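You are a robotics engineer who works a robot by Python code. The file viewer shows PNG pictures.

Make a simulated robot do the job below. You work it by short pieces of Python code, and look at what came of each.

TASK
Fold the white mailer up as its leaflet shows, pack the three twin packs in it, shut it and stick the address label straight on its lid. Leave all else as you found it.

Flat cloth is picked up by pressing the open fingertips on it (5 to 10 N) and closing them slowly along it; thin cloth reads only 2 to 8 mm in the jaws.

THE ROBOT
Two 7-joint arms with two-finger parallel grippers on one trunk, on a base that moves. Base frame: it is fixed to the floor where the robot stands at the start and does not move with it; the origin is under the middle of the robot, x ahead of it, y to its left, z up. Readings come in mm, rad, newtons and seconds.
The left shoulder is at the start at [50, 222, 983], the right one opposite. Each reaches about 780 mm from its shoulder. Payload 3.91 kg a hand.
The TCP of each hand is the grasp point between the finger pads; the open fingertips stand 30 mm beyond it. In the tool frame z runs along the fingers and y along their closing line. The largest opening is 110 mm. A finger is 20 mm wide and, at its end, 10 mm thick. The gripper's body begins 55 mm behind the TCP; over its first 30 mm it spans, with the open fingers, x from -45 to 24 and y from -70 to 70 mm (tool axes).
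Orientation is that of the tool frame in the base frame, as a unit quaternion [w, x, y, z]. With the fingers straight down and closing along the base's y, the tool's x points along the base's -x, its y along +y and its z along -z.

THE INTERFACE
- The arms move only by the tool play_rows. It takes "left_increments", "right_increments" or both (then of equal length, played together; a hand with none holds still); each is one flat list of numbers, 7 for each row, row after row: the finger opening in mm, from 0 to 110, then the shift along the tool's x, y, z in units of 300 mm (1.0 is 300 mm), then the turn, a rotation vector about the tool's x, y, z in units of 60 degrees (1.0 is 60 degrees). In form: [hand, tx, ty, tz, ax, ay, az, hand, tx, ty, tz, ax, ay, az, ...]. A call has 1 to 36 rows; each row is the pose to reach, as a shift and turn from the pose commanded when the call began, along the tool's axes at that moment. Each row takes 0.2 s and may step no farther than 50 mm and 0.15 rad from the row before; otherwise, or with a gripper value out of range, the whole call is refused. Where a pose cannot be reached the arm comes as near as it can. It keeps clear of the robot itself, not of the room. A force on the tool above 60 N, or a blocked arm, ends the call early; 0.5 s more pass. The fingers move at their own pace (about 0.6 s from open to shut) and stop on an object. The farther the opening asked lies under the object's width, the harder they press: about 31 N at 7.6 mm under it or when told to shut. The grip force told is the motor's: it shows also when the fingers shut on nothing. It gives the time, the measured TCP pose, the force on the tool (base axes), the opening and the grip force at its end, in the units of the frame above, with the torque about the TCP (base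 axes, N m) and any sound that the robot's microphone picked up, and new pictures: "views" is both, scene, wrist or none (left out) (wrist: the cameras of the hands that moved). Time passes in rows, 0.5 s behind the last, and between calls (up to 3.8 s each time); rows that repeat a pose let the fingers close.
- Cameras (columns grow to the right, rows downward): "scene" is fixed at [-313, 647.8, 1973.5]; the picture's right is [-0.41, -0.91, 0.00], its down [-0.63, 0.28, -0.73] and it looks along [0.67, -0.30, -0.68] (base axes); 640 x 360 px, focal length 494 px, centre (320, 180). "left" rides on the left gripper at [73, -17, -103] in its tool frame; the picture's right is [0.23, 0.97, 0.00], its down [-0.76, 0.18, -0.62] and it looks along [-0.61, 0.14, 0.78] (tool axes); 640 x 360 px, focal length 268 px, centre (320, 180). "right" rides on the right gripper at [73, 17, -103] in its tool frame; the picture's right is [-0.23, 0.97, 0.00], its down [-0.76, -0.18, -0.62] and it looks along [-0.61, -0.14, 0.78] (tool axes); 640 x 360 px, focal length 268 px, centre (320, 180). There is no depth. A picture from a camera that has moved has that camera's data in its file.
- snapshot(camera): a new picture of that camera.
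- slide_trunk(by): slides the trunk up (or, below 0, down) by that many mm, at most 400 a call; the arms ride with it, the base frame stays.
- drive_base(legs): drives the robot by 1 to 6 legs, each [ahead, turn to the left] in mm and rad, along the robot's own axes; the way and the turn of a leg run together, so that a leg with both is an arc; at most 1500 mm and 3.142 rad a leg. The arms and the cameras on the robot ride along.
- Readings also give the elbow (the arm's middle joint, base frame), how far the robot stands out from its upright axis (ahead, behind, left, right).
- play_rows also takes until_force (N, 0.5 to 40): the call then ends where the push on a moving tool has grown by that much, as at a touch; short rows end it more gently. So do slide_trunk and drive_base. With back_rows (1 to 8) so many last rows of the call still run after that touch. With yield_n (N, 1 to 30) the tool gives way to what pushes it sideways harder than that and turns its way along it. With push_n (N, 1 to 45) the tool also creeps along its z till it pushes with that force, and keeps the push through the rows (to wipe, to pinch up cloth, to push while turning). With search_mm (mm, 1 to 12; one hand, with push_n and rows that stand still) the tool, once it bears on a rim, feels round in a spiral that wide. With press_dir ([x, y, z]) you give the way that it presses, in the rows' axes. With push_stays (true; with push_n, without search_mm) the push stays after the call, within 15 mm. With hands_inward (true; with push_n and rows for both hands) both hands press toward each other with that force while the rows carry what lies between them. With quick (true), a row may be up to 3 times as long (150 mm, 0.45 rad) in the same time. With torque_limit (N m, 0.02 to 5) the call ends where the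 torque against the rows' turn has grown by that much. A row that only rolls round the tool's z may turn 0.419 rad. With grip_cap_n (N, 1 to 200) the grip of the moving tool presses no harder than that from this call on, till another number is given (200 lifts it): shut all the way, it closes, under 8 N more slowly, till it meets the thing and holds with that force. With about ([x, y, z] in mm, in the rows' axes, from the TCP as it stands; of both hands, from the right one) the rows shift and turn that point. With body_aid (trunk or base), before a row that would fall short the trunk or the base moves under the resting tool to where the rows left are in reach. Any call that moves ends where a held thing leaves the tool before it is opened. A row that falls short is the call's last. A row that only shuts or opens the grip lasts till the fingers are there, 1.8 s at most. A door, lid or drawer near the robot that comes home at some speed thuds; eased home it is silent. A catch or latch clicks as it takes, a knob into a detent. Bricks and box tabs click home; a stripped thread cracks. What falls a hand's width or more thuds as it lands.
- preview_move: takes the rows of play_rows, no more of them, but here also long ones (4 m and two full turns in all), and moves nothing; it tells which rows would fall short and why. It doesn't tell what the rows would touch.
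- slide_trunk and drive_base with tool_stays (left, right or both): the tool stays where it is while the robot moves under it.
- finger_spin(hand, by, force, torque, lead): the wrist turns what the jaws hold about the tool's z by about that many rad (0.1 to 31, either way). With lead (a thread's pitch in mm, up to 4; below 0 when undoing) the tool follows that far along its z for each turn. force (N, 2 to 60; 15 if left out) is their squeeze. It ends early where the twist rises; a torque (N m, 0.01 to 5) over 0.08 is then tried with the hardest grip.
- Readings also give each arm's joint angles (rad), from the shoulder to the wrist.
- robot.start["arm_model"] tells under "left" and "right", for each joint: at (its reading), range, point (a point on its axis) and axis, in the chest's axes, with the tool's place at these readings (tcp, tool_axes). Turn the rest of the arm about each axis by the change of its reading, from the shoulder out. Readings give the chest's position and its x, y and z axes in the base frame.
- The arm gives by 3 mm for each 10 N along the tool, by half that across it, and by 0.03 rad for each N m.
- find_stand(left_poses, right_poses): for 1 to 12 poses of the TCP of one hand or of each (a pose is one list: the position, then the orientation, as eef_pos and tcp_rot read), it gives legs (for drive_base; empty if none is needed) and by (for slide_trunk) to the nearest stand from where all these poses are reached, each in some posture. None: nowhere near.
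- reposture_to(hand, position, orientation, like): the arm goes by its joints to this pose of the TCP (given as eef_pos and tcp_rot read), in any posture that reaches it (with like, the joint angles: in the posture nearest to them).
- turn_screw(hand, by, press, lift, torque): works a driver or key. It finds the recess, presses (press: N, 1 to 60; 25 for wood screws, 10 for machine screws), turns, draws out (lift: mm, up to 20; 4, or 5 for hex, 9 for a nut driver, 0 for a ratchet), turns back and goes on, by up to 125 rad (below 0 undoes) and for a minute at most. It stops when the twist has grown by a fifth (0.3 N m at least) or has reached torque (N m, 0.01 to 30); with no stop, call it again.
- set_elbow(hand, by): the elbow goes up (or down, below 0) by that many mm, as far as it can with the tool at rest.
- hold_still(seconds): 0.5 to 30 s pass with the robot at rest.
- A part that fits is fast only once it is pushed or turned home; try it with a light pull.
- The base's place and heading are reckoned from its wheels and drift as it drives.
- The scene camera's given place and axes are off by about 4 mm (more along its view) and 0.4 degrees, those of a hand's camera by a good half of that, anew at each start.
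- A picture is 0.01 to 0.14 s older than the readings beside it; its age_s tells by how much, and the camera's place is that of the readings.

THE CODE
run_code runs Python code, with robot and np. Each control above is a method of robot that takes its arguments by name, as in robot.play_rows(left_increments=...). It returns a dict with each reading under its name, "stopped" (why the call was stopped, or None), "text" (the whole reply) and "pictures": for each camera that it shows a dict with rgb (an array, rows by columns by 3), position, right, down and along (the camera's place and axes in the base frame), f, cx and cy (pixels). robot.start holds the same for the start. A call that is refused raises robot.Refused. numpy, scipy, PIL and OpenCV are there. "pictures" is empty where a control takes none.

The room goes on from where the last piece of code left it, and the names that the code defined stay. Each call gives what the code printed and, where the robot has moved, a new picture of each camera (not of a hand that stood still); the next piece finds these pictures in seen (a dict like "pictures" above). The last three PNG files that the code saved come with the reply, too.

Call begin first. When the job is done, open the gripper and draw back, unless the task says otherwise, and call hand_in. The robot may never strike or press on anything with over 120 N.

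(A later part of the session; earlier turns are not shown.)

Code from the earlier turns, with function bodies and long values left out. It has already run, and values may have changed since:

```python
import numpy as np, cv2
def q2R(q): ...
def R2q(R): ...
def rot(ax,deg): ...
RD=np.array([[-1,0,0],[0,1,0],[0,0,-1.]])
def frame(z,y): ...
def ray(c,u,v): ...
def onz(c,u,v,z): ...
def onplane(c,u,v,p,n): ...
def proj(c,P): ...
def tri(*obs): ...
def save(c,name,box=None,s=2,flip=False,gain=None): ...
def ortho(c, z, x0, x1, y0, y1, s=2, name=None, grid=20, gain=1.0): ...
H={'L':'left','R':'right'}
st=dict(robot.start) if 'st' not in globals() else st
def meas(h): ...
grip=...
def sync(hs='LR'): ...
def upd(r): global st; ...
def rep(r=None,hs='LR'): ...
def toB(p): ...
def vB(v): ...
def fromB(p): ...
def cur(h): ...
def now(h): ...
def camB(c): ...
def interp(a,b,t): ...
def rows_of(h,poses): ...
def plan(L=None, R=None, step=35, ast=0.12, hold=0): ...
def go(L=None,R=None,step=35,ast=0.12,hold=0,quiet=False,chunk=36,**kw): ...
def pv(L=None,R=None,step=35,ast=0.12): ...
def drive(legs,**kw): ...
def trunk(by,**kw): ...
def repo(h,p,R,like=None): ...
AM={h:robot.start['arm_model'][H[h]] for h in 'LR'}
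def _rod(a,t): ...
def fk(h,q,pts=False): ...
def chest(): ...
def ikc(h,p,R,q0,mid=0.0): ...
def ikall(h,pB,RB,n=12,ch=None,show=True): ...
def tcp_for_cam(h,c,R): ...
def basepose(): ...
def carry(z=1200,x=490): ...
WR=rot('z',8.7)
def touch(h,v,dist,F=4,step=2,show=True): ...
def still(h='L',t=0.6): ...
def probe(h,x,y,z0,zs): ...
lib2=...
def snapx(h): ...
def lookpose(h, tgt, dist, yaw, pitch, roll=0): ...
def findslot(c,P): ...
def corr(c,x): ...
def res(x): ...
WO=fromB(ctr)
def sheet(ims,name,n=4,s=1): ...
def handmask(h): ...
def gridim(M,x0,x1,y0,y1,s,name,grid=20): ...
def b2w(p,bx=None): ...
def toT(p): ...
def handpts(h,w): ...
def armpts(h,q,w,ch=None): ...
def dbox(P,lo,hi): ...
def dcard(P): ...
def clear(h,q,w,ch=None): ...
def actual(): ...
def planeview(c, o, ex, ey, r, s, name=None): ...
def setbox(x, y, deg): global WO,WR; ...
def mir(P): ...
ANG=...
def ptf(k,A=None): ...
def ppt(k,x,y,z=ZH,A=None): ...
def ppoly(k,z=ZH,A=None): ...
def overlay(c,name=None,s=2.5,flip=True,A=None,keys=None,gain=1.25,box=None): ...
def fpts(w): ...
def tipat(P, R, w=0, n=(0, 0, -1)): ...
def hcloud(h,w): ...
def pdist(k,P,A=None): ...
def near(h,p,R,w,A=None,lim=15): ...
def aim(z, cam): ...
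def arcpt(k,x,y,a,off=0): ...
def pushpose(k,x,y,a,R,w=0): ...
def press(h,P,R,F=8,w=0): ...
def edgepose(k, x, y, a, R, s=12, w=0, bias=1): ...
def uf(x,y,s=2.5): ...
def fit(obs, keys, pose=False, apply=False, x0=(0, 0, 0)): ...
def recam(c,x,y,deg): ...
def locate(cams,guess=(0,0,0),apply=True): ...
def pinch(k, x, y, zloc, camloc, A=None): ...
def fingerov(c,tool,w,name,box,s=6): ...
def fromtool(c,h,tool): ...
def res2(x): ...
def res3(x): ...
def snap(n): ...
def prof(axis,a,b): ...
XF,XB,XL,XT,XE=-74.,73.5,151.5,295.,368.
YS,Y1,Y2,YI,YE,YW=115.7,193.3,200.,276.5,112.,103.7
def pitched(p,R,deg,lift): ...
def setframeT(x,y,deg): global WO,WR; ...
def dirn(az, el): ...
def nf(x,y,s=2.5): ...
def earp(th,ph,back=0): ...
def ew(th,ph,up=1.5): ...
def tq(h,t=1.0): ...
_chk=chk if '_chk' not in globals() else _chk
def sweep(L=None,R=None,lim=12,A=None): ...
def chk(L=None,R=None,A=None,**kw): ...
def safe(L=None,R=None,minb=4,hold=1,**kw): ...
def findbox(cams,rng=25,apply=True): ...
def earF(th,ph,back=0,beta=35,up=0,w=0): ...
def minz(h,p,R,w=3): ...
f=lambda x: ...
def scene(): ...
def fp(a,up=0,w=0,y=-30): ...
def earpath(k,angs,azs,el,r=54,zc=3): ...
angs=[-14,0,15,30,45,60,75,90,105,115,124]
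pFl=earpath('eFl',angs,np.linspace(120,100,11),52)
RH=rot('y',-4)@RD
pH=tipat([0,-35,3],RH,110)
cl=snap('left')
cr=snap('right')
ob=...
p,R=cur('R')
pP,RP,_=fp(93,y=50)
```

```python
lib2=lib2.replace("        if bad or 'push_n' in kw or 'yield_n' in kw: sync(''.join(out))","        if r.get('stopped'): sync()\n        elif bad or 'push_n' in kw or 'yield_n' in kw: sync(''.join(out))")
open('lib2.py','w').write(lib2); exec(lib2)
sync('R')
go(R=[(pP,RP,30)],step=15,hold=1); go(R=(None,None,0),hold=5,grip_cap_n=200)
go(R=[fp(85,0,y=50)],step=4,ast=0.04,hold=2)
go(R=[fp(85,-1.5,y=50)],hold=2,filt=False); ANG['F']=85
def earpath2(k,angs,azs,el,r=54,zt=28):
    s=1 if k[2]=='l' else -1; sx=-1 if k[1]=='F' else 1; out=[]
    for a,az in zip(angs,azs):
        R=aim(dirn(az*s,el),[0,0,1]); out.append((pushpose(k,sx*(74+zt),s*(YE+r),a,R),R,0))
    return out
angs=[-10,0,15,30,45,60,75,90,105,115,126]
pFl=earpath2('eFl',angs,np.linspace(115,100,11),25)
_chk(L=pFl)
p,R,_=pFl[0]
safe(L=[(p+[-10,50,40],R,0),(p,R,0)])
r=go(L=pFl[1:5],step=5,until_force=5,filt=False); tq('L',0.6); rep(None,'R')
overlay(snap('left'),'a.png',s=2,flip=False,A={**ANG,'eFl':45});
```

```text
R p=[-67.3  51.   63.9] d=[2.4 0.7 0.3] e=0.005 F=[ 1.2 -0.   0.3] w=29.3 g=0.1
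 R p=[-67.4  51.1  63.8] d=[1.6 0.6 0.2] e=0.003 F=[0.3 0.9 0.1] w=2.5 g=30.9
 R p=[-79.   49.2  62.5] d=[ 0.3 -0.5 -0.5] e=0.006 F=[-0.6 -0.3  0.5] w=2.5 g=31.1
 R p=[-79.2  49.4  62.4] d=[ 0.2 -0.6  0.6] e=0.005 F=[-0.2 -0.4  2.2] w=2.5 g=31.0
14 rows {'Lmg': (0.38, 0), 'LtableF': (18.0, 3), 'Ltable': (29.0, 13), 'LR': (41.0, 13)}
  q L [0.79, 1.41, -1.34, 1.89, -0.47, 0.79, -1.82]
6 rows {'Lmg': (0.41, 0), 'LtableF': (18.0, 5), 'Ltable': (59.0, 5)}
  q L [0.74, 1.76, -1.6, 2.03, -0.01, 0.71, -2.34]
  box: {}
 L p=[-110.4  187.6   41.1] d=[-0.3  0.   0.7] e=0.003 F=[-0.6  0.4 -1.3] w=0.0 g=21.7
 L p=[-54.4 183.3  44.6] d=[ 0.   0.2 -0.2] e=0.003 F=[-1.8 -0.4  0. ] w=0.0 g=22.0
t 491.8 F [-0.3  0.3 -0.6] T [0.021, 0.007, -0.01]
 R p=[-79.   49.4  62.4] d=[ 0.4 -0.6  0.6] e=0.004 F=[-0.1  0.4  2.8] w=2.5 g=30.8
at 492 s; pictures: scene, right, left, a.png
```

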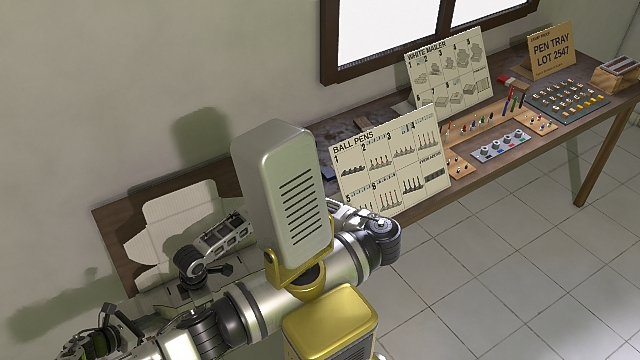

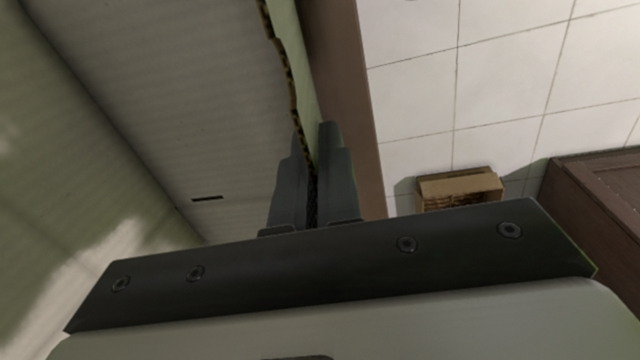

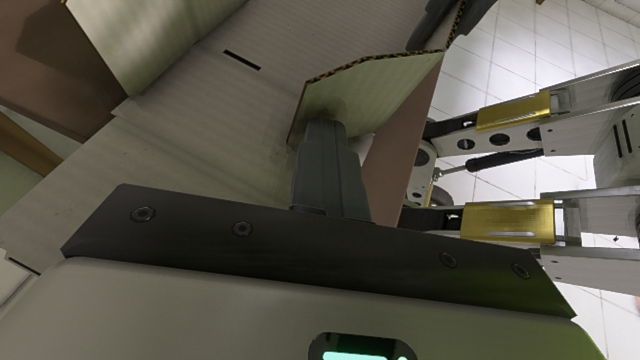

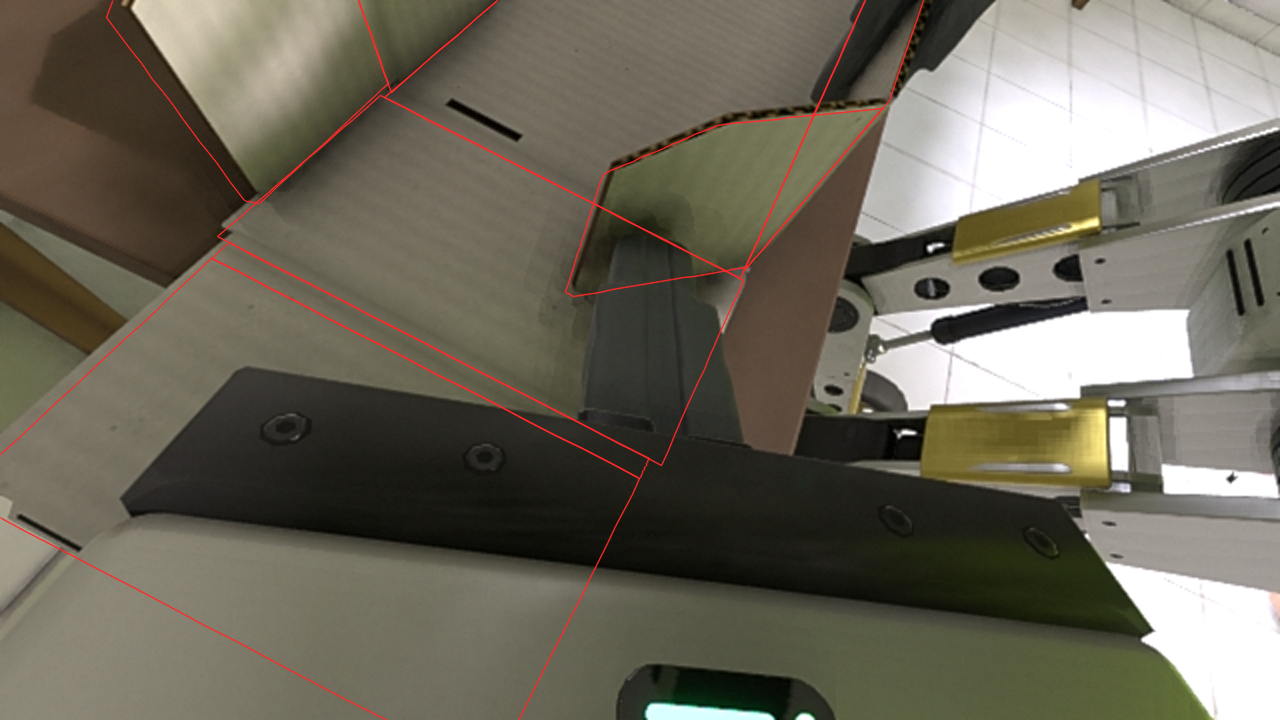

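```python
r=go(L=pFl[5:],step=5,until_force=5,filt=False); tq('L',2)
c2=snap('left')
go(L=pFl[-2:4:-1],step=6,hold=2)
ANG['eFl']=88
sheet([overlay(c2,s=2,flip=False,A={**ANG,'eFl':126}),overlay(snap('left'),s=2,flip=False)],'a.png',1,1)
```

```text
L p=[-29.8 116.7  45.7] d=[ 1.3  0.7 -0.8] e=0.002 F=[0.4 2.  0. ] w=0.0 g=21.4
t 498.0 F [0.6 0.2 0.8] T [-0.02, 0.002, 0.02]
 L p=[-41.  172.4  45.4] d=[ 0.7  0.3 -0.3] e=0.005 F=[-0.3 -0.6  0.2] w=0.0 g=21.7
at 501 s; pictures: scene, left, a.png
```

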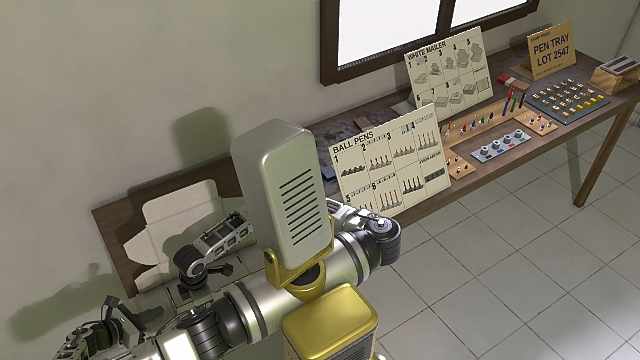

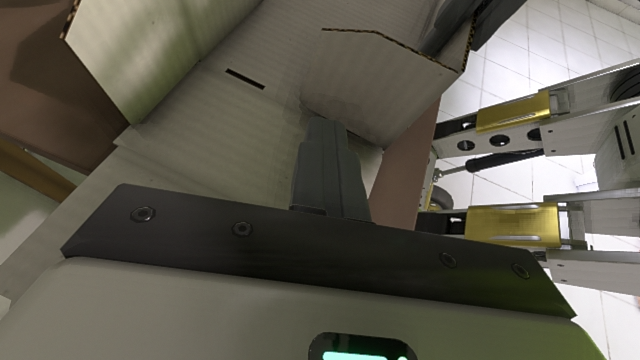

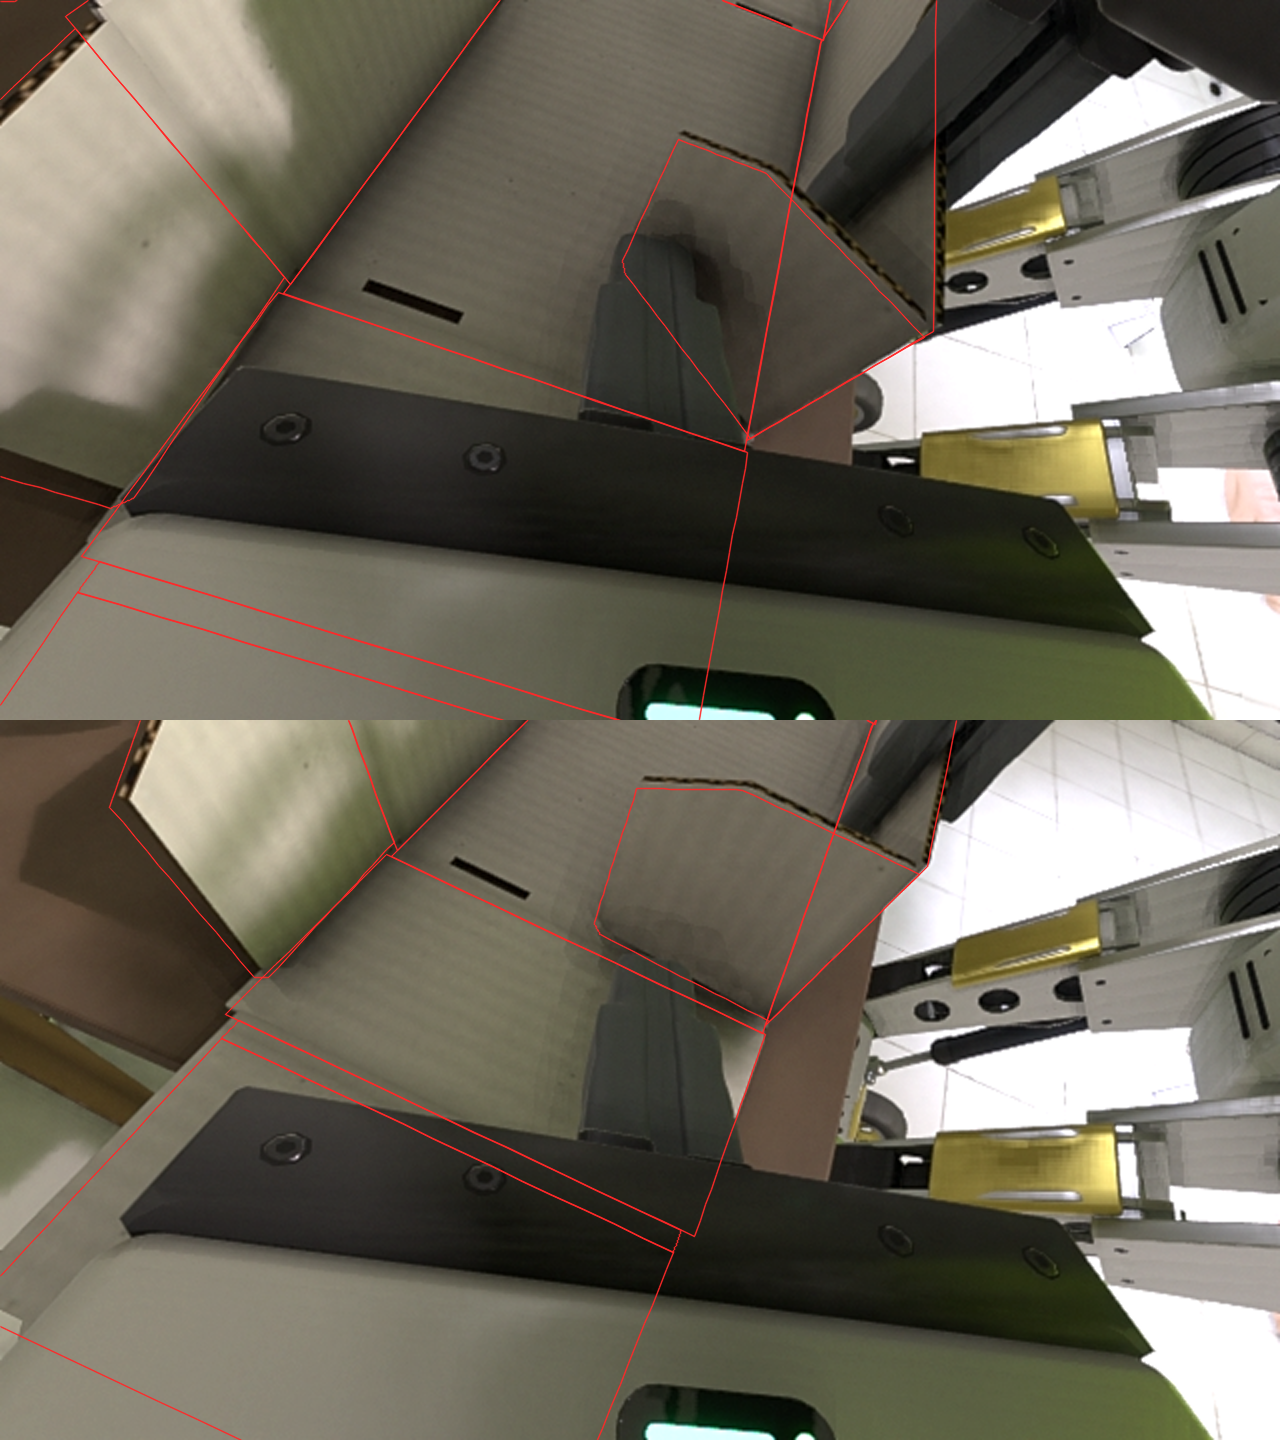

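```python
ANG.update(eFl=89,B=84)
pBl=earpath('eBl',angs,np.interp(angs,[0,40,126],[76,78,88]),23,zc=4)
for a,w in zip(angs,pBl): print(a,w[0],near('L',*w,{**ANG,'eBl':max(a,3)},8),minz('L',*w))
_chk(L=pBl)
p,R,_=pBl[0]
safe(L=[([-30,250,70],None,0),(p+[5,60,25],R,0),(p+[5,0,5],R,0),(p,R,0)],minb=3)
r=go(L=pBl[1:5],step=5,until_force=4,filt=False); tq('L',0.6); rep(None,'R')
overlay(snap('left'),'a.png',s=2,flip=False,A={**ANG,'eBl':45});
```

```text
-10 [103.2 189.8  27.9] {} 7.0
0 [ 94.5 192.8  27.9] {'eBl:f': 2, 'Sl:f': 5} 7.0
15 [ 79.8 194.4  27.9] {'eBl:f': 0, 'Sl:f': 4} 7.0
30 [ 64.5 191.9  27.9] {'eBl:f': 0, 'Sl:f': 4} 7.0
45 [ 50.  185.   27.9] {'eBl:f': 0, 'Sl:f': 4} 7.0
60 [ 37.5 174.1  27.9] {'eBl:f': 0, 'Sl:f': 4} 7.0
75 [ 28.5 159.9  27.9] {'eBl:f': 0, 'Sl:f': 4} 7.0
90 [ 24.1 145.9  27.9] {'base:f': 6, 'eBl:f': 0, 'Sl:f': 4} 7.0
105 [ 22.9 133.5  27.9] {'base:f': 4, 'eBl:f': 0, 'Sl:f': 6} 7.0
115 [ 23.8 125.1  27.9] {'base:f': 4, 'eBl:f': 0} 7.0
126 [ 26.4 116.1  27.9] {'base:f': 4, 'eBl:f': 0} 7.0
15 rows {'Lmg': (0.14, 4), 'LtableF': (7.0, 14), 'Ltable': (8.0, 14)}
  q L [0.93, 1.11, -1.38, 1.47, -0.52, 1.14, -1.86]
11 rows {'Lik': (-17.0, 7), 'Lmg': (0.03, 7), 'LtableF': (7.0, 10), 'Ltable': (28.0, 10), 'LR': (58.0, 8)}
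  q L [1.27, 0.6, -2.07, 0.39, -0.08, 1.83, -2.24]
  box: {'L eBl:f': (11, 1.0)}
Traceback (most recent call last):
  File "code80", line 7, in <module>
    safe(L=[([-30,250,70],None,0),(p+[5,60,25],R,0),(p+[5,0,5],R,0),(p,R,0)],minb=3)
    ~~~~^^^^^^^^^^^^^^^^^^^^^^^^^^^^^^^^^^^^^^^^^^^^^^^^^^^^^^^^^^^^^^^^^^^^^^^^^^^^
RuntimeError: left hand would fall short: row 8, 9 (row 8: joint 6 at its end (1 is at the shoulder); short by 16.0 mm and 0.052 rad; another posture of the arm reaches the last pose; with body_aid the robot looks for a place from which the rows are in reach)
at 501 s; pictures: scene
```

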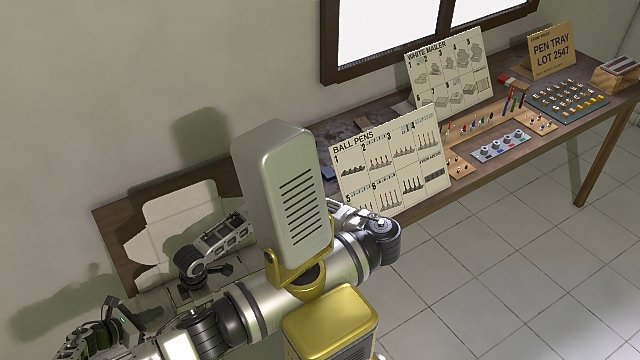

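```python
pBl=earpath('eBl',angs,np.interp(angs,[0,40,126],[80,80,88]),23,zc=4)
p,R,_=pBl[0]; Ra=aim(dirn(105,23),[0,0,1])
safe(L=[([-30,250,60],None,0),(tipat([105,208,14],Ra),Ra,0),(p+[3,0,3],R,0),(p,R,0)],minb=3)
r=go(L=pBl[1:5],step=5,until_force=4,filt=False); tq('L',0.6); rep(None,'R')
overlay(snap('left'),'a.png',s=2,flip=False,A={**ANG,'eBl':45});
```

```text
12 rows {'Lmg': (0.26, 10), 'LtableF': (7.0, 11), 'Ltable': (34.0, 11)}
  q L [1.11, 0.73, -1.41, 0.59, -0.57, 1.74, -2.06]
  box: {'L eBl:f': (10, 1.0), 'L Sl:f': (12, 1.0)}
 L p=[100.5 189.   27.3] d=[-0.4 -0.8 -0.4] e=0.001 F=[-0.4 -0.1  0.2] w=0.0 g=21.5
 L p=[ 48.3 186.4  29.4] d=[-0.9  1.2  1.5] e=0.003 F=[ 1.1  0.9 -0.7] w=0.0 g=22.0
t 507.7 F [-0.5  1.8 -0.2] T [0.03, -0.004, 0.03]
 R p=[-79.5  50.4  62.4] d=[-0.1  0.4  0.6] e=0.007 F=[-0.4 -0.3  3.1] w=2.5 g=30.8
at 508 s; pictures: scene, left, a.png
```

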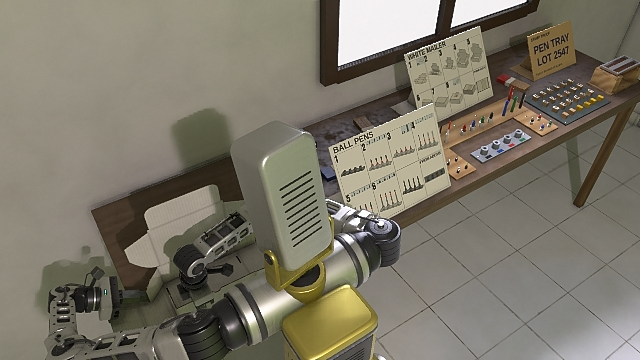

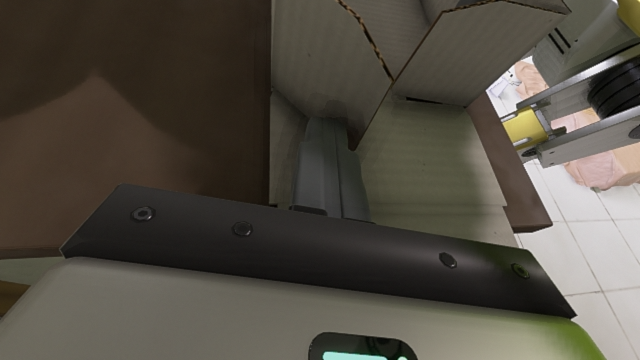

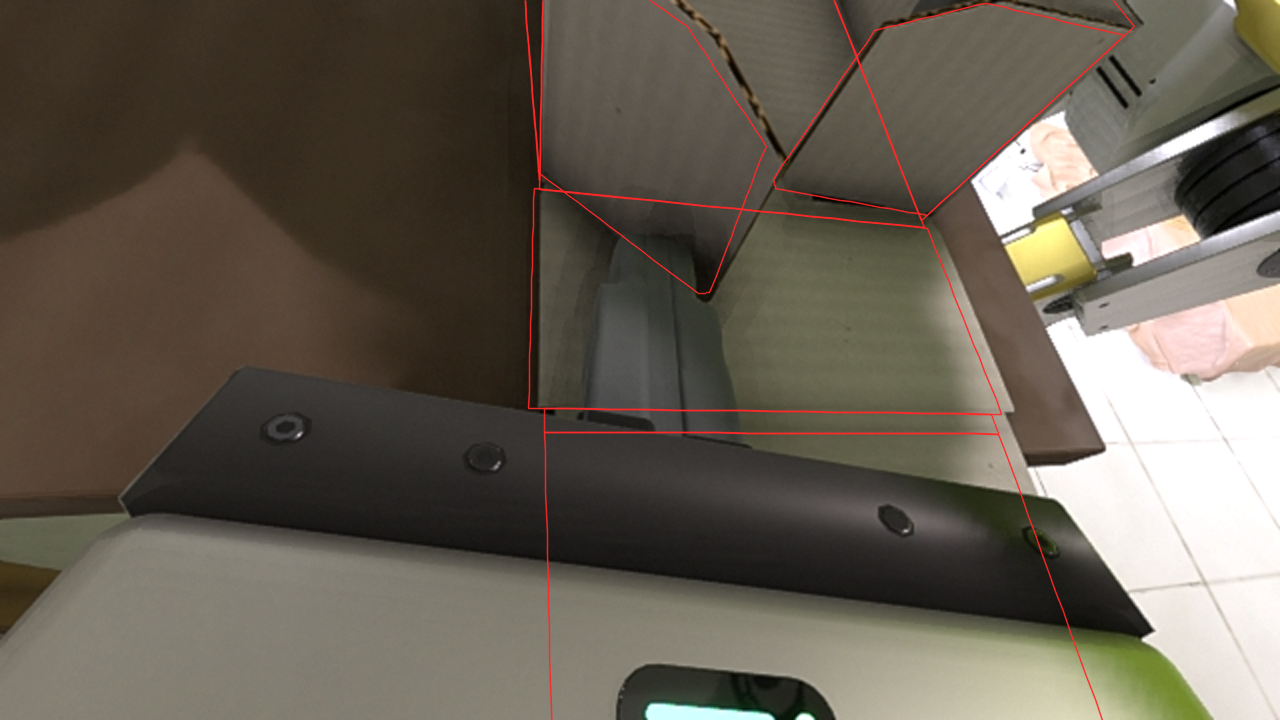

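```python
r=go(L=pBl[5:],step=5,until_force=4,filt=False); tq('L',2)
c2=snap('left')
if not r['stopped']: go(L=pBl[-2:4:-1],step=6,hold=2)
ANG.update(eBl=89,B=88)
sheet([overlay(c2,s=2,flip=False,A={**ANG,'eBl':126}),overlay(snap('left'),s=2,flip=False)],'a.png',1,1)
```

```text
L p=[ 27.3 118.1  27.6] d=[ 0.9  2.  -0.3] e=0.005 F=[-0.4  0.5  0.6] w=0.0 g=21.2
t 513.9 F [-0.5  0.8  1.4] T [-0.064, -0.032, 0.0]
 L p=[ 36.9 174.3  25.9] d=[ 0.  -0.1 -1.4] e=0.003 F=[-0.5  0.7 -0.4] w=0.0 g=21.0
at 517 s; pictures: scene, left, a.png
```

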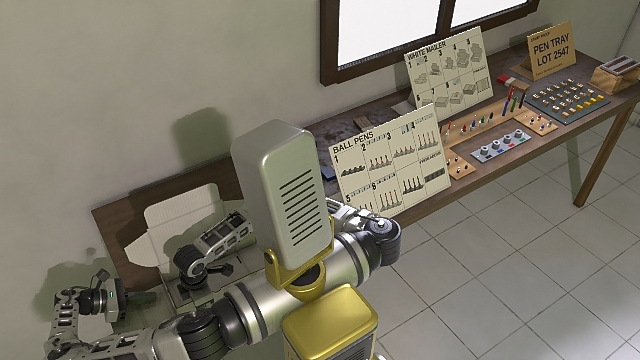

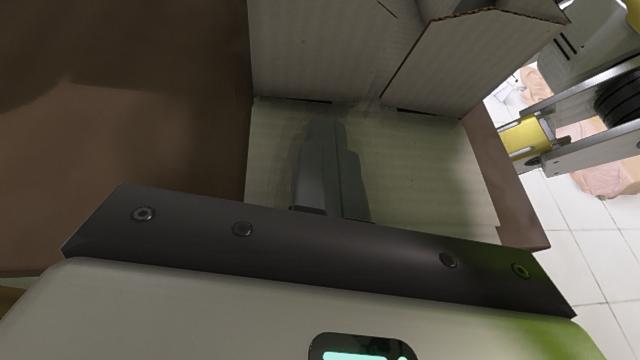

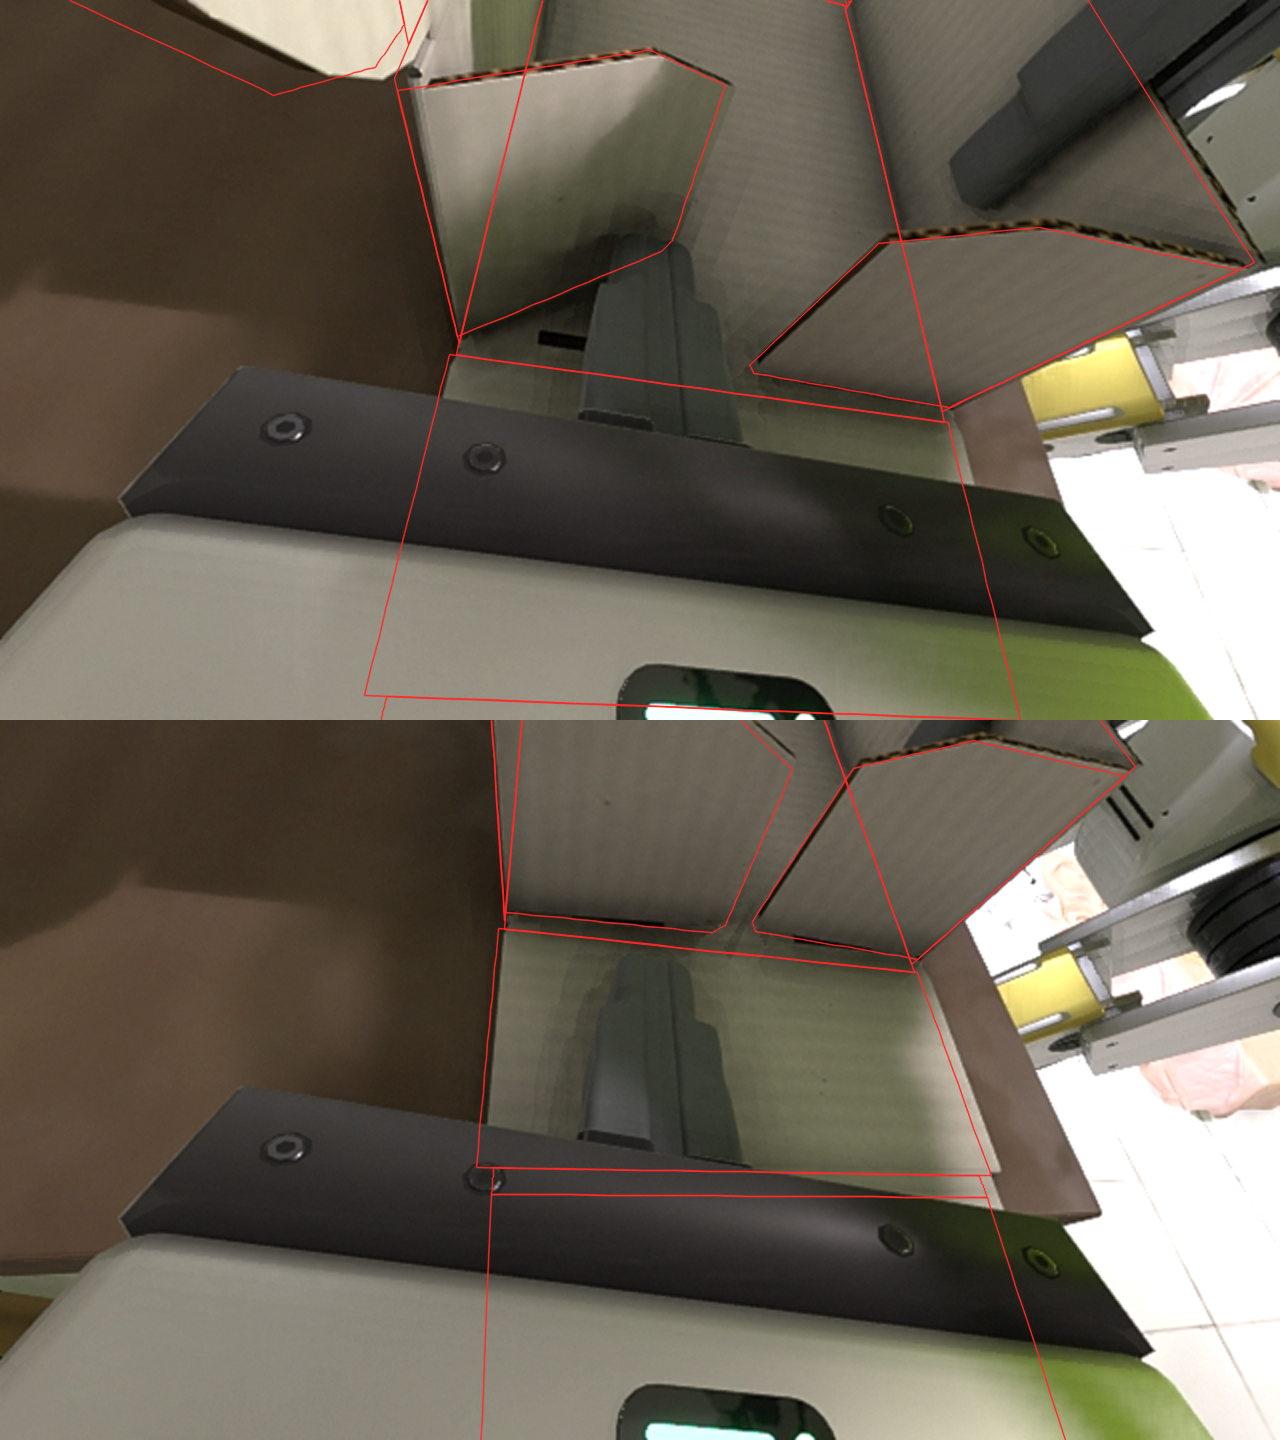

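```python
ANG.update(eBl=91,B=90,lid=0)
p,R=cur('L'); safe(L=[(p+[-5,40,10],R,0),([-60,270,150],aim(dirn(100,35),[0,0,1]),110)],minb=3)
go(R=[fp(87,0,y=50)],step=4,ast=0.04,hold=1); go(R=(None,None,30),hold=3); ANG['F']=88
p,R,_=fp(87,0,y=50); go(R=(p-R[:,2]*70,R,40),step=20,quiet=True)
findbox([snap('left')],rng=8)
cl=snap('left'); overlay(cl,'a.png',s=2,flip=False)
Rr=aim(dirn(-100,40),[0,0,1])
for RR in (Rr,):
    ikall('R',[-90,-200,120],RR,n=12)
print(st['right_joint angles'],st['left_joint angles'])
def fpL(a,up=0,w=0,y=-45):
    p,R=pinch('F',XF-62,y,[1,0,0],[0,1,0],{**ANG,'F':a}); return (p+[0,0,up],R,w)
ikall('L',*fpL(88)[:2],n=12);
```

```text
7 rows {'Lmg': (0.45, 1), 'LtableF': (11.0, 0), 'Ltable': (44.0, 0)}
  q L [1.08, 1.74, -1.31, 1.74, -0.54, 1.31, -1.68]
  box: {'L Sl:f': (6, 0.0), 'L Il:BODY': (11, 0.0)}
 L p=[-60.1 271.3 151.9] d=[-0.1  0.9  1.3] e=0.002 F=[ 0.   0.9 -0.3] w=110.0 g=0.1
 R p=[-78.   50.5  64.6] d=[-0.6  0.4  0.8] e=0.001 F=[-0.2  0.  -0.7] w=2.5 g=31.2
 R p=[-78.   49.6  65.2] d=[-0.4 -0.4  1. ] e=0.001 F=[-0.4  0.2  0. ] w=29.6 g=0.2
no slots
  none
[1.546, -0.274, -1.499, 1.517, 1.489, -1.658, 0.243] [1.075, 1.733, -1.306, 1.731, -0.538, 1.323, -1.684]
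   L [1.6, 0.51, -1.81, 2.23, 1.42, -1.38, 0.13] margin 0.29 j4 elbow [-67.8 237.7 310.3]
   L [1.95, 0.37, -2.14, 2.23, -1.58, 1.03, -2.97] margin 0.03 j7 elbow [-68.4 201.7 401.7]
at 522 s; pictures: scene, right, left, a.png
```

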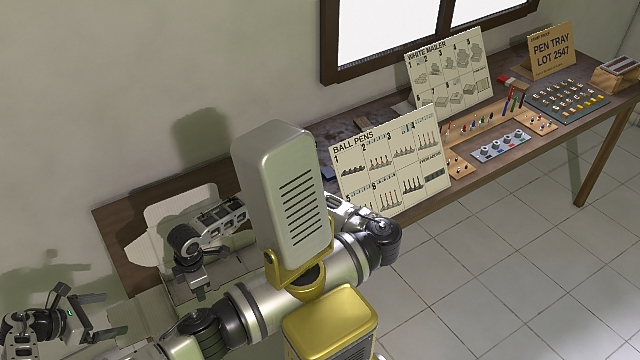

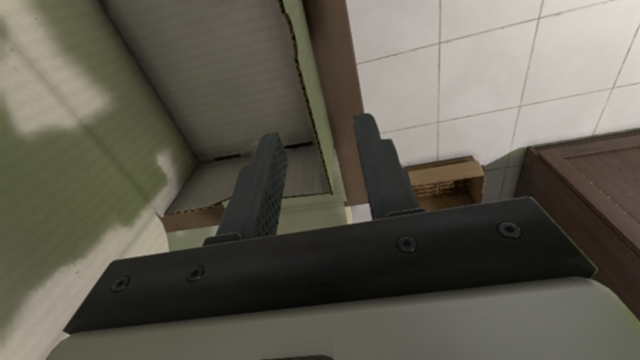

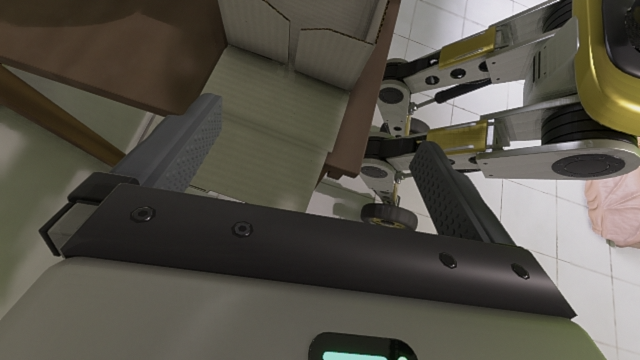

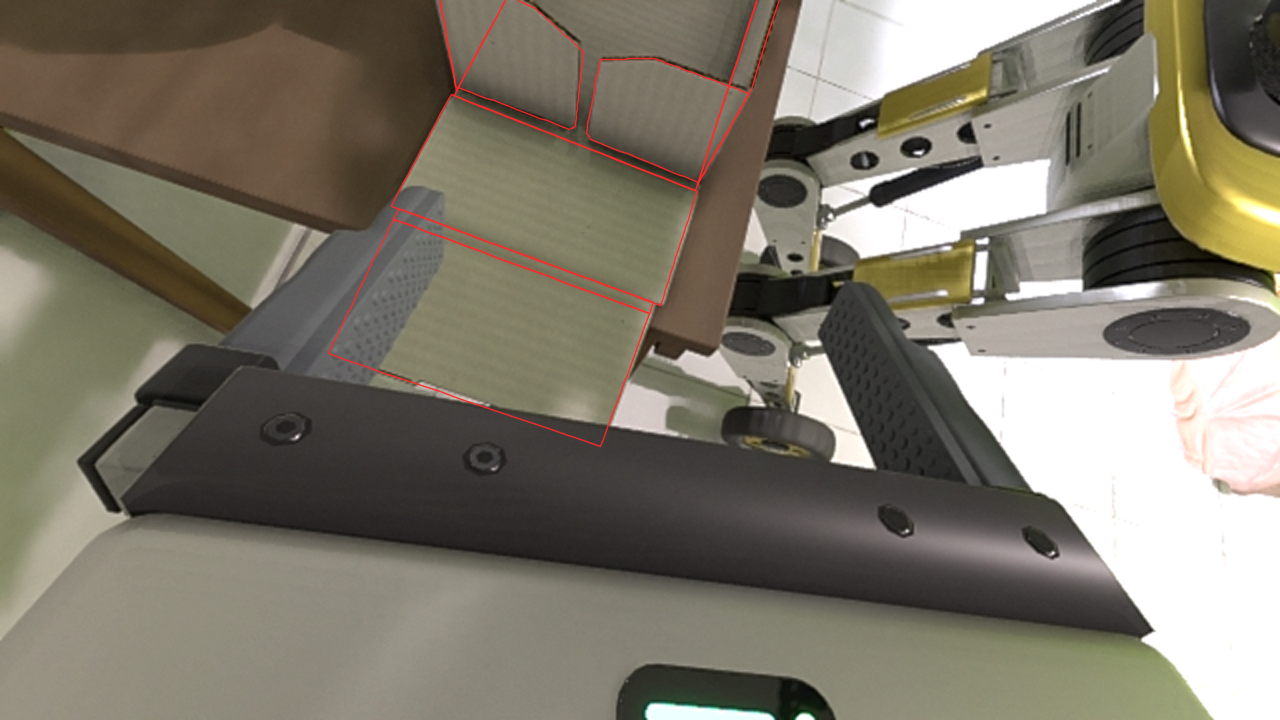

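```python
safe(R=[([-60,-130,200],aim([0,0.3,-1],[-0.3,-1,0]),0)]); actual()
Rl=aim([0,-0.4,-1],[-0.3,1,0]); pa=np.array([-70,270,260.])
go(L=([-70,290,250],None,40),quiet=True)
qs=ikall('L',pa,Rl,n=12); q=[q for q in qs if q[4]>0.5 and q[5]<0 and q[1]<1.6][0]
repo('L',pa,Rl,q)
WO0,WR0=WO.copy(),WR.copy(); setframeT(-45,180,0)
pFr=earpath2('eFr',angs,np.linspace(110,98,11),25); pBr=earpath('eBr',angs,np.interp(angs,[0,40,126],[80,80,88]),23,zc=4)
for w in (pFr[0],pFr[-1],pBr[0],pBr[-1]):
    print(w[0])
    for q in ikall('R',w[0],w[1],n=14,show=False):
        o,_=clear('R',q,0); m=AM['R']['range']; print('   ',np.round(q,2).tolist(),'mg',np.minimum(q-m[:,0],m[:,1]-q).min().round(2),'card',o['card'].round(),'table',o['table'].round())
WO,WR=WO0,WR0
```

```text
6 rows {'Rmg': (0.26, 0), 'Rcard': (49.0, 4)}
  q R [1.61, 0.52, -1.33, 2.15, 1.71, -1.48, 0.41]
  box: {}
 R p=[ -61.5 -129.8  200.4] d=[-1.   0.1  0.3] e=0.004 F=[-0.5 -0.1 -0.5] w=0.1 g=21.2
L {} [1.08, 1.737, -1.295, 1.731, -0.538, 1.332, -1.672] elbow [-418.5  527.9  319.5]
R {'card': 42} [1.501, 0.489, -1.201, 2.154, 1.667, -1.597, 0.436] elbow [-120.9 -333.   291.9]
   L [0.25, 2.09, -0.21, 1.87, -0.69, 1.46, 1.98] margin 0.48 j2 elbow [-357.7  359.6  447.1]
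   L [2.5, -0.14, 2.04, 1.87, -2.37, -1.53, -2.6] margin 0.26 j2 elbow [-147.8   81.1  536.2]
   L [2.48, -0.15, 2.02, 1.87, 0.79, 1.55, 0.52] margin 0.25 j2 elbow [-143.2   78.5  532.3]
   L [0.33, 1.9, -0.13, 1.87, 2.31, -1.59, -1.02] margin 0.41 j6 elbow [-353.2  381.5  398.5]
Traceback (most recent call last):
  File "code84", line 5, in <module>
    qs=ikall('L',pa,Rl,n=12); q=[q for q in qs if q[4]>0.5 and q[5]<0 and q[1]<1.6][0]
                                ~~~~~~~~~~~~~~~~~~~~~~~~~~~~~~~~~~~~~~~~~~~~~~~~~~~^^^
IndexError: list index out of range
at 525 s; pictures: scene, right, left
```

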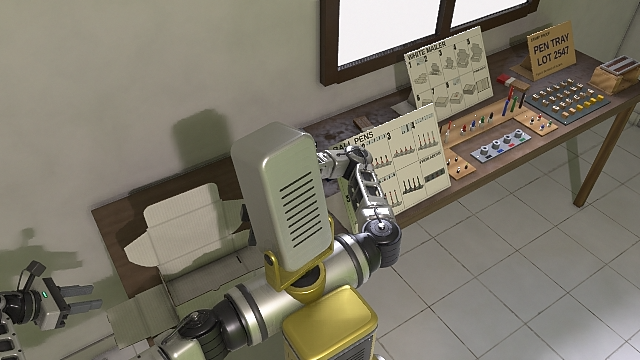

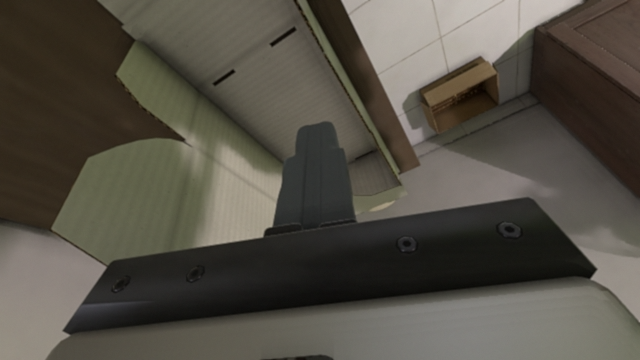

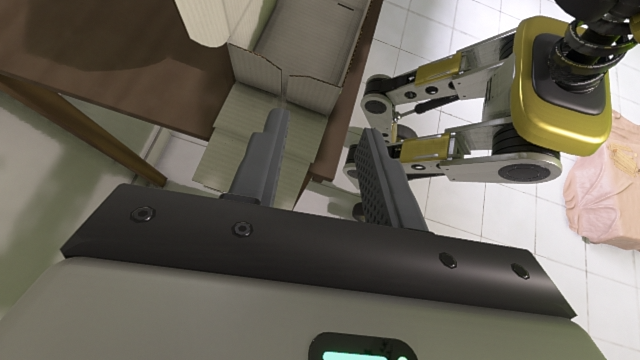

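```python
def jchk(h,q1):
    q0=np.array(st[H[h]+'_joint angles']); cp,cR=chest(); res={}; T=[]
    for t in np.linspace(0,1,25):
        q=q0+(np.array(q1)-q0)*t; p,R=fk(h,q); p=toB(cp+cR@p); R=WR.T@cR@R; T.append(p)
        o,_=clear(h,q,grip[h]); o.update(near(h,p,R,grip[h],None,60))
        for k,v in o.items():
            if v<60: res[k]=min(res.get(k,999),round(float(v)))
    T=np.array(T); print('jpath',res,T.min(0),T.max(0)); return res
def ikq(h,p,R,like):
    cp,cR=chest(); q,e,ea=ikc(h,cR.T@(fromB(p)-cp),cR.T@WR@R,np.array(like,float),mid=0.004); print('ik',np.round(q,2).tolist(),round(e,1),round(ea,3)); return q
Rl=aim([0,-0.8,-1],[-1,0.3,0]); pa=np.array([-70,270,190.])
q=ikq('L',pa,Rl,[1.2,1.2,-1.2,1.8,2.0,-1.2,0.5]); res=jchk('L',q)
if not res: repo('L',pa,Rl,q)
WO0,WR0=WO.copy(),WR.copy(); setframeT(-45,180,0)
pFr=earpath2('eFr',angs,np.linspace(110,98,11),25); pBr=earpath('eBr',angs,np.interp(angs,[0,40,126],[80,80,88]),23,zc=4)
for w in (pFr[0],pFr[-1],pBr[0],pBr[-1]):
    print(w[0])
    for q in ikall('R',w[0],w[1],n=14,show=False):
        o,_=clear('R',q,0); m=AM['R']['range']; print('   ',np.round(q,2).tolist(),'mg',np.minimum(q-m[:,0],m[:,1]-q).min().round(2),'card',o['card'].round(),'table',o['table'].round())
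WO,WR=WO0,WR0
```

```text
ik [1.28, 1.7, -1.19, 1.82, 2.3, -1.57, -0.11] 0.0 0.0
jpath {} [-70.  270.  177.7] [108.7 433.7 399.2]
 L p=[-70.5 270.6 189.9] d=[-0.5  0.6 -0.1] e=0.002 F=[-0.5 -0.4  0.2] w=39.9 g=0.2
[1.059, 1.71, -1.0, 1.817, 2.327, -1.543, -0.127]
[-105.8 -188.6   41.4]
    [1.39, 0.85, -2.22, 2.35, 2.57, 0.44, 1.65] mg 0.16 card 86.0 table 24.0
    [1.07, 0.95, -1.87, 2.36, -0.14, -0.35, -2.05] mg 0.16 card 94.0 table 24.0
    [-0.11, 0.6, -0.56, 2.35, -2.21, 0.84, -0.5] mg 0.16 card 135.0 table 24.0
    [-0.27, 0.27, -0.32, 2.35, 0.94, -1.14, 2.38] mg 0.16 card 142.0 table 24.0
[ -28.5 -116.3   43.9]
    [0.43, 0.46, -0.85, 1.95, 1.22, -0.85, 2.53] mg 0.47 card 65.0 table 26.0
    [1.41, 0.58, -2.03, 1.95, -0.48, -0.05, -1.42] mg 0.54 card 40.0 table 26.0
    [0.55, 0.53, -1.0, 1.95, -1.88, 0.72, -0.55] mg 0.56 card 57.0 table 26.0
[  99.  -190.4   27.9]
    [0.8, 0.35, -0.8, 1.11, 1.9, -1.3, 1.69] mg 0.7 card 17.0 table 8.0
    [1.03, 0.47, -1.3, 1.11, -0.78, 1.09, -1.59] mg 0.87 card 1.0 table 8.0
[  24.5 -116.5   27.9]
    [0.68, 0.43, -0.99, 1.58, 1.73, -0.86, 2.07] mg 0.83 card 31.0 table 8.0
    [0.98, 0.53, -1.43, 1.58, -1.0, 0.59, -1.23] mg 0.93 card 21.0 table 8.0
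    [0.75, 0.47, -1.09, 1.58, -1.32, 0.79, -1.1] mg 0.87 card 29.0 table 8.0
at 530 s; pictures: scene, left
```

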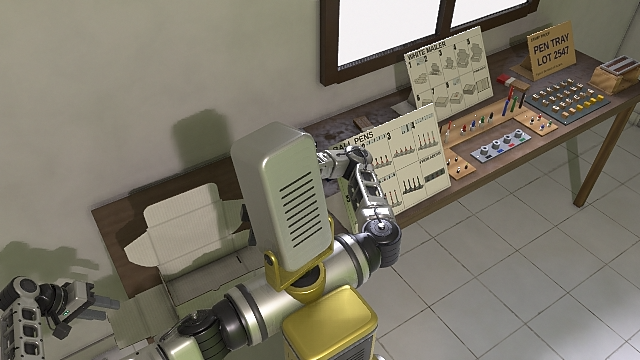

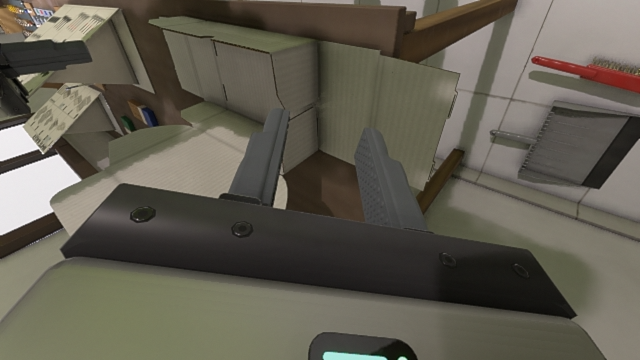

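```python
safe(R=[([-60,-200,190],aim([0,0.5,-1],[-1,-1,0]),0)]); actual()
pP,RP,_=fpL(89)
safe(L=[([-85,120,190],RP,40),(pP-RP[:,2]*70,RP,40)])
overlay(snap('left'),'a.png',s=2)
go(L=[(pP,RP,30)],step=15,hold=1); go(L=(None,None,0),hold=5)
go(L=[fpL(85,1)],step=4,ast=0.04,hold=1); ANG['F']=85
setframeT(-35,180,5)
_chk(L=fpL(85,1)); go(L=fpL(85,1),step=6,ast=0.03,hold=1); go(L=fpL(85,-1.5),hold=2,filt=False)
pFr=earpath2('eFr',angs,np.linspace(110,98,11),25)
p,R,_=pFr[0]
chk(R=[(p+[10,-50,90],R,0),(p+[-3,-10,20],R,0)]+pFr[:1]); pv(R=[(p+[10,-50,90],R,0),(p+[-3,-10,20],R,0)]+pFr);
```

```text
5 rows {'Rmg': (0.2, 4), 'Rcard': (50.0, 0)}
  q R [1.42, 0.89, -1.17, 2.32, 1.75, -1.38, 0.73]
  box: {}
 R p=[ -60.5 -199.6  190.1] d=[-0.4  0.3  0.1] e=0.004 F=[-0.6 -1.1 -0.1] w=0.1 g=21.8
L {} [1.059, 1.71, -1.002, 1.815, 2.327, -1.543, -0.129] elbow [-409.6  526.5  323.8]
R {'card': 91} [1.346, 0.867, -1.082, 2.314, 1.728, -1.436, 0.737] elbow [-188.8 -430.8  265.6]
18 rows {'Lmg': (0.13, 13)}
  q L [1.52, 0.53, -1.44, 2.24, 1.58, -1.68, 0.1]
  box: {}
 L p=[-76.9 -43.2 135.1] d=[-0.4  1.2  1.1] e=0.003 F=[ 0.3 -0.3 -0.2] w=39.9 g=0.0
 L p=[-75.8 -44.6  65.1] d=[-0.5  0.3  1.1] e=0.001 F=[-0.5  0.3  0. ] w=30.4 g=0.0
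 L p=[-75.9 -44.7  65. ] d=[-0.4  0.2  0.7] e=0.001 F=[-0.4  0.8  0.7] w=2.7 g=31.3
 L p=[-81.  -44.   64.1] d=[-1.1  0.7 -0.1] e=0.001 F=[-0.5  1.4  0. ] w=2.7 g=30.4
2 rows {'Lmg': (0.25, 0), 'LtableF': (33.0, 0)}
  q L [1.37, 0.72, -1.56, 2.24, 1.29, -1.57, 0.03]
 L p=[-77.  -45.   63.6] d=[ 1.7 -0.  -0.5] e=0.002 F=[ 0.1 -0.4  1.2] w=2.7 g=31.2
 L p=[-78.7 -45.5  65.1] d=[ 0.7 -0.5  3.3] e=0.007 F=[0.3 0.9 6.8] w=2.7 g=31.3
25 rows {'Rmg': (0.11, 23), 'RtableF': (18.0, 24), 'Rtable': (23.0, 24)}
  q R [0.58, 0.96, -1.24, 2.24, 1.1, -0.38, 2.86]
  box: {'R eFr:f': (8, 0.93)}
35 rows: every row is in reach
at 543 s; pictures: scene, right, left, a.png
```

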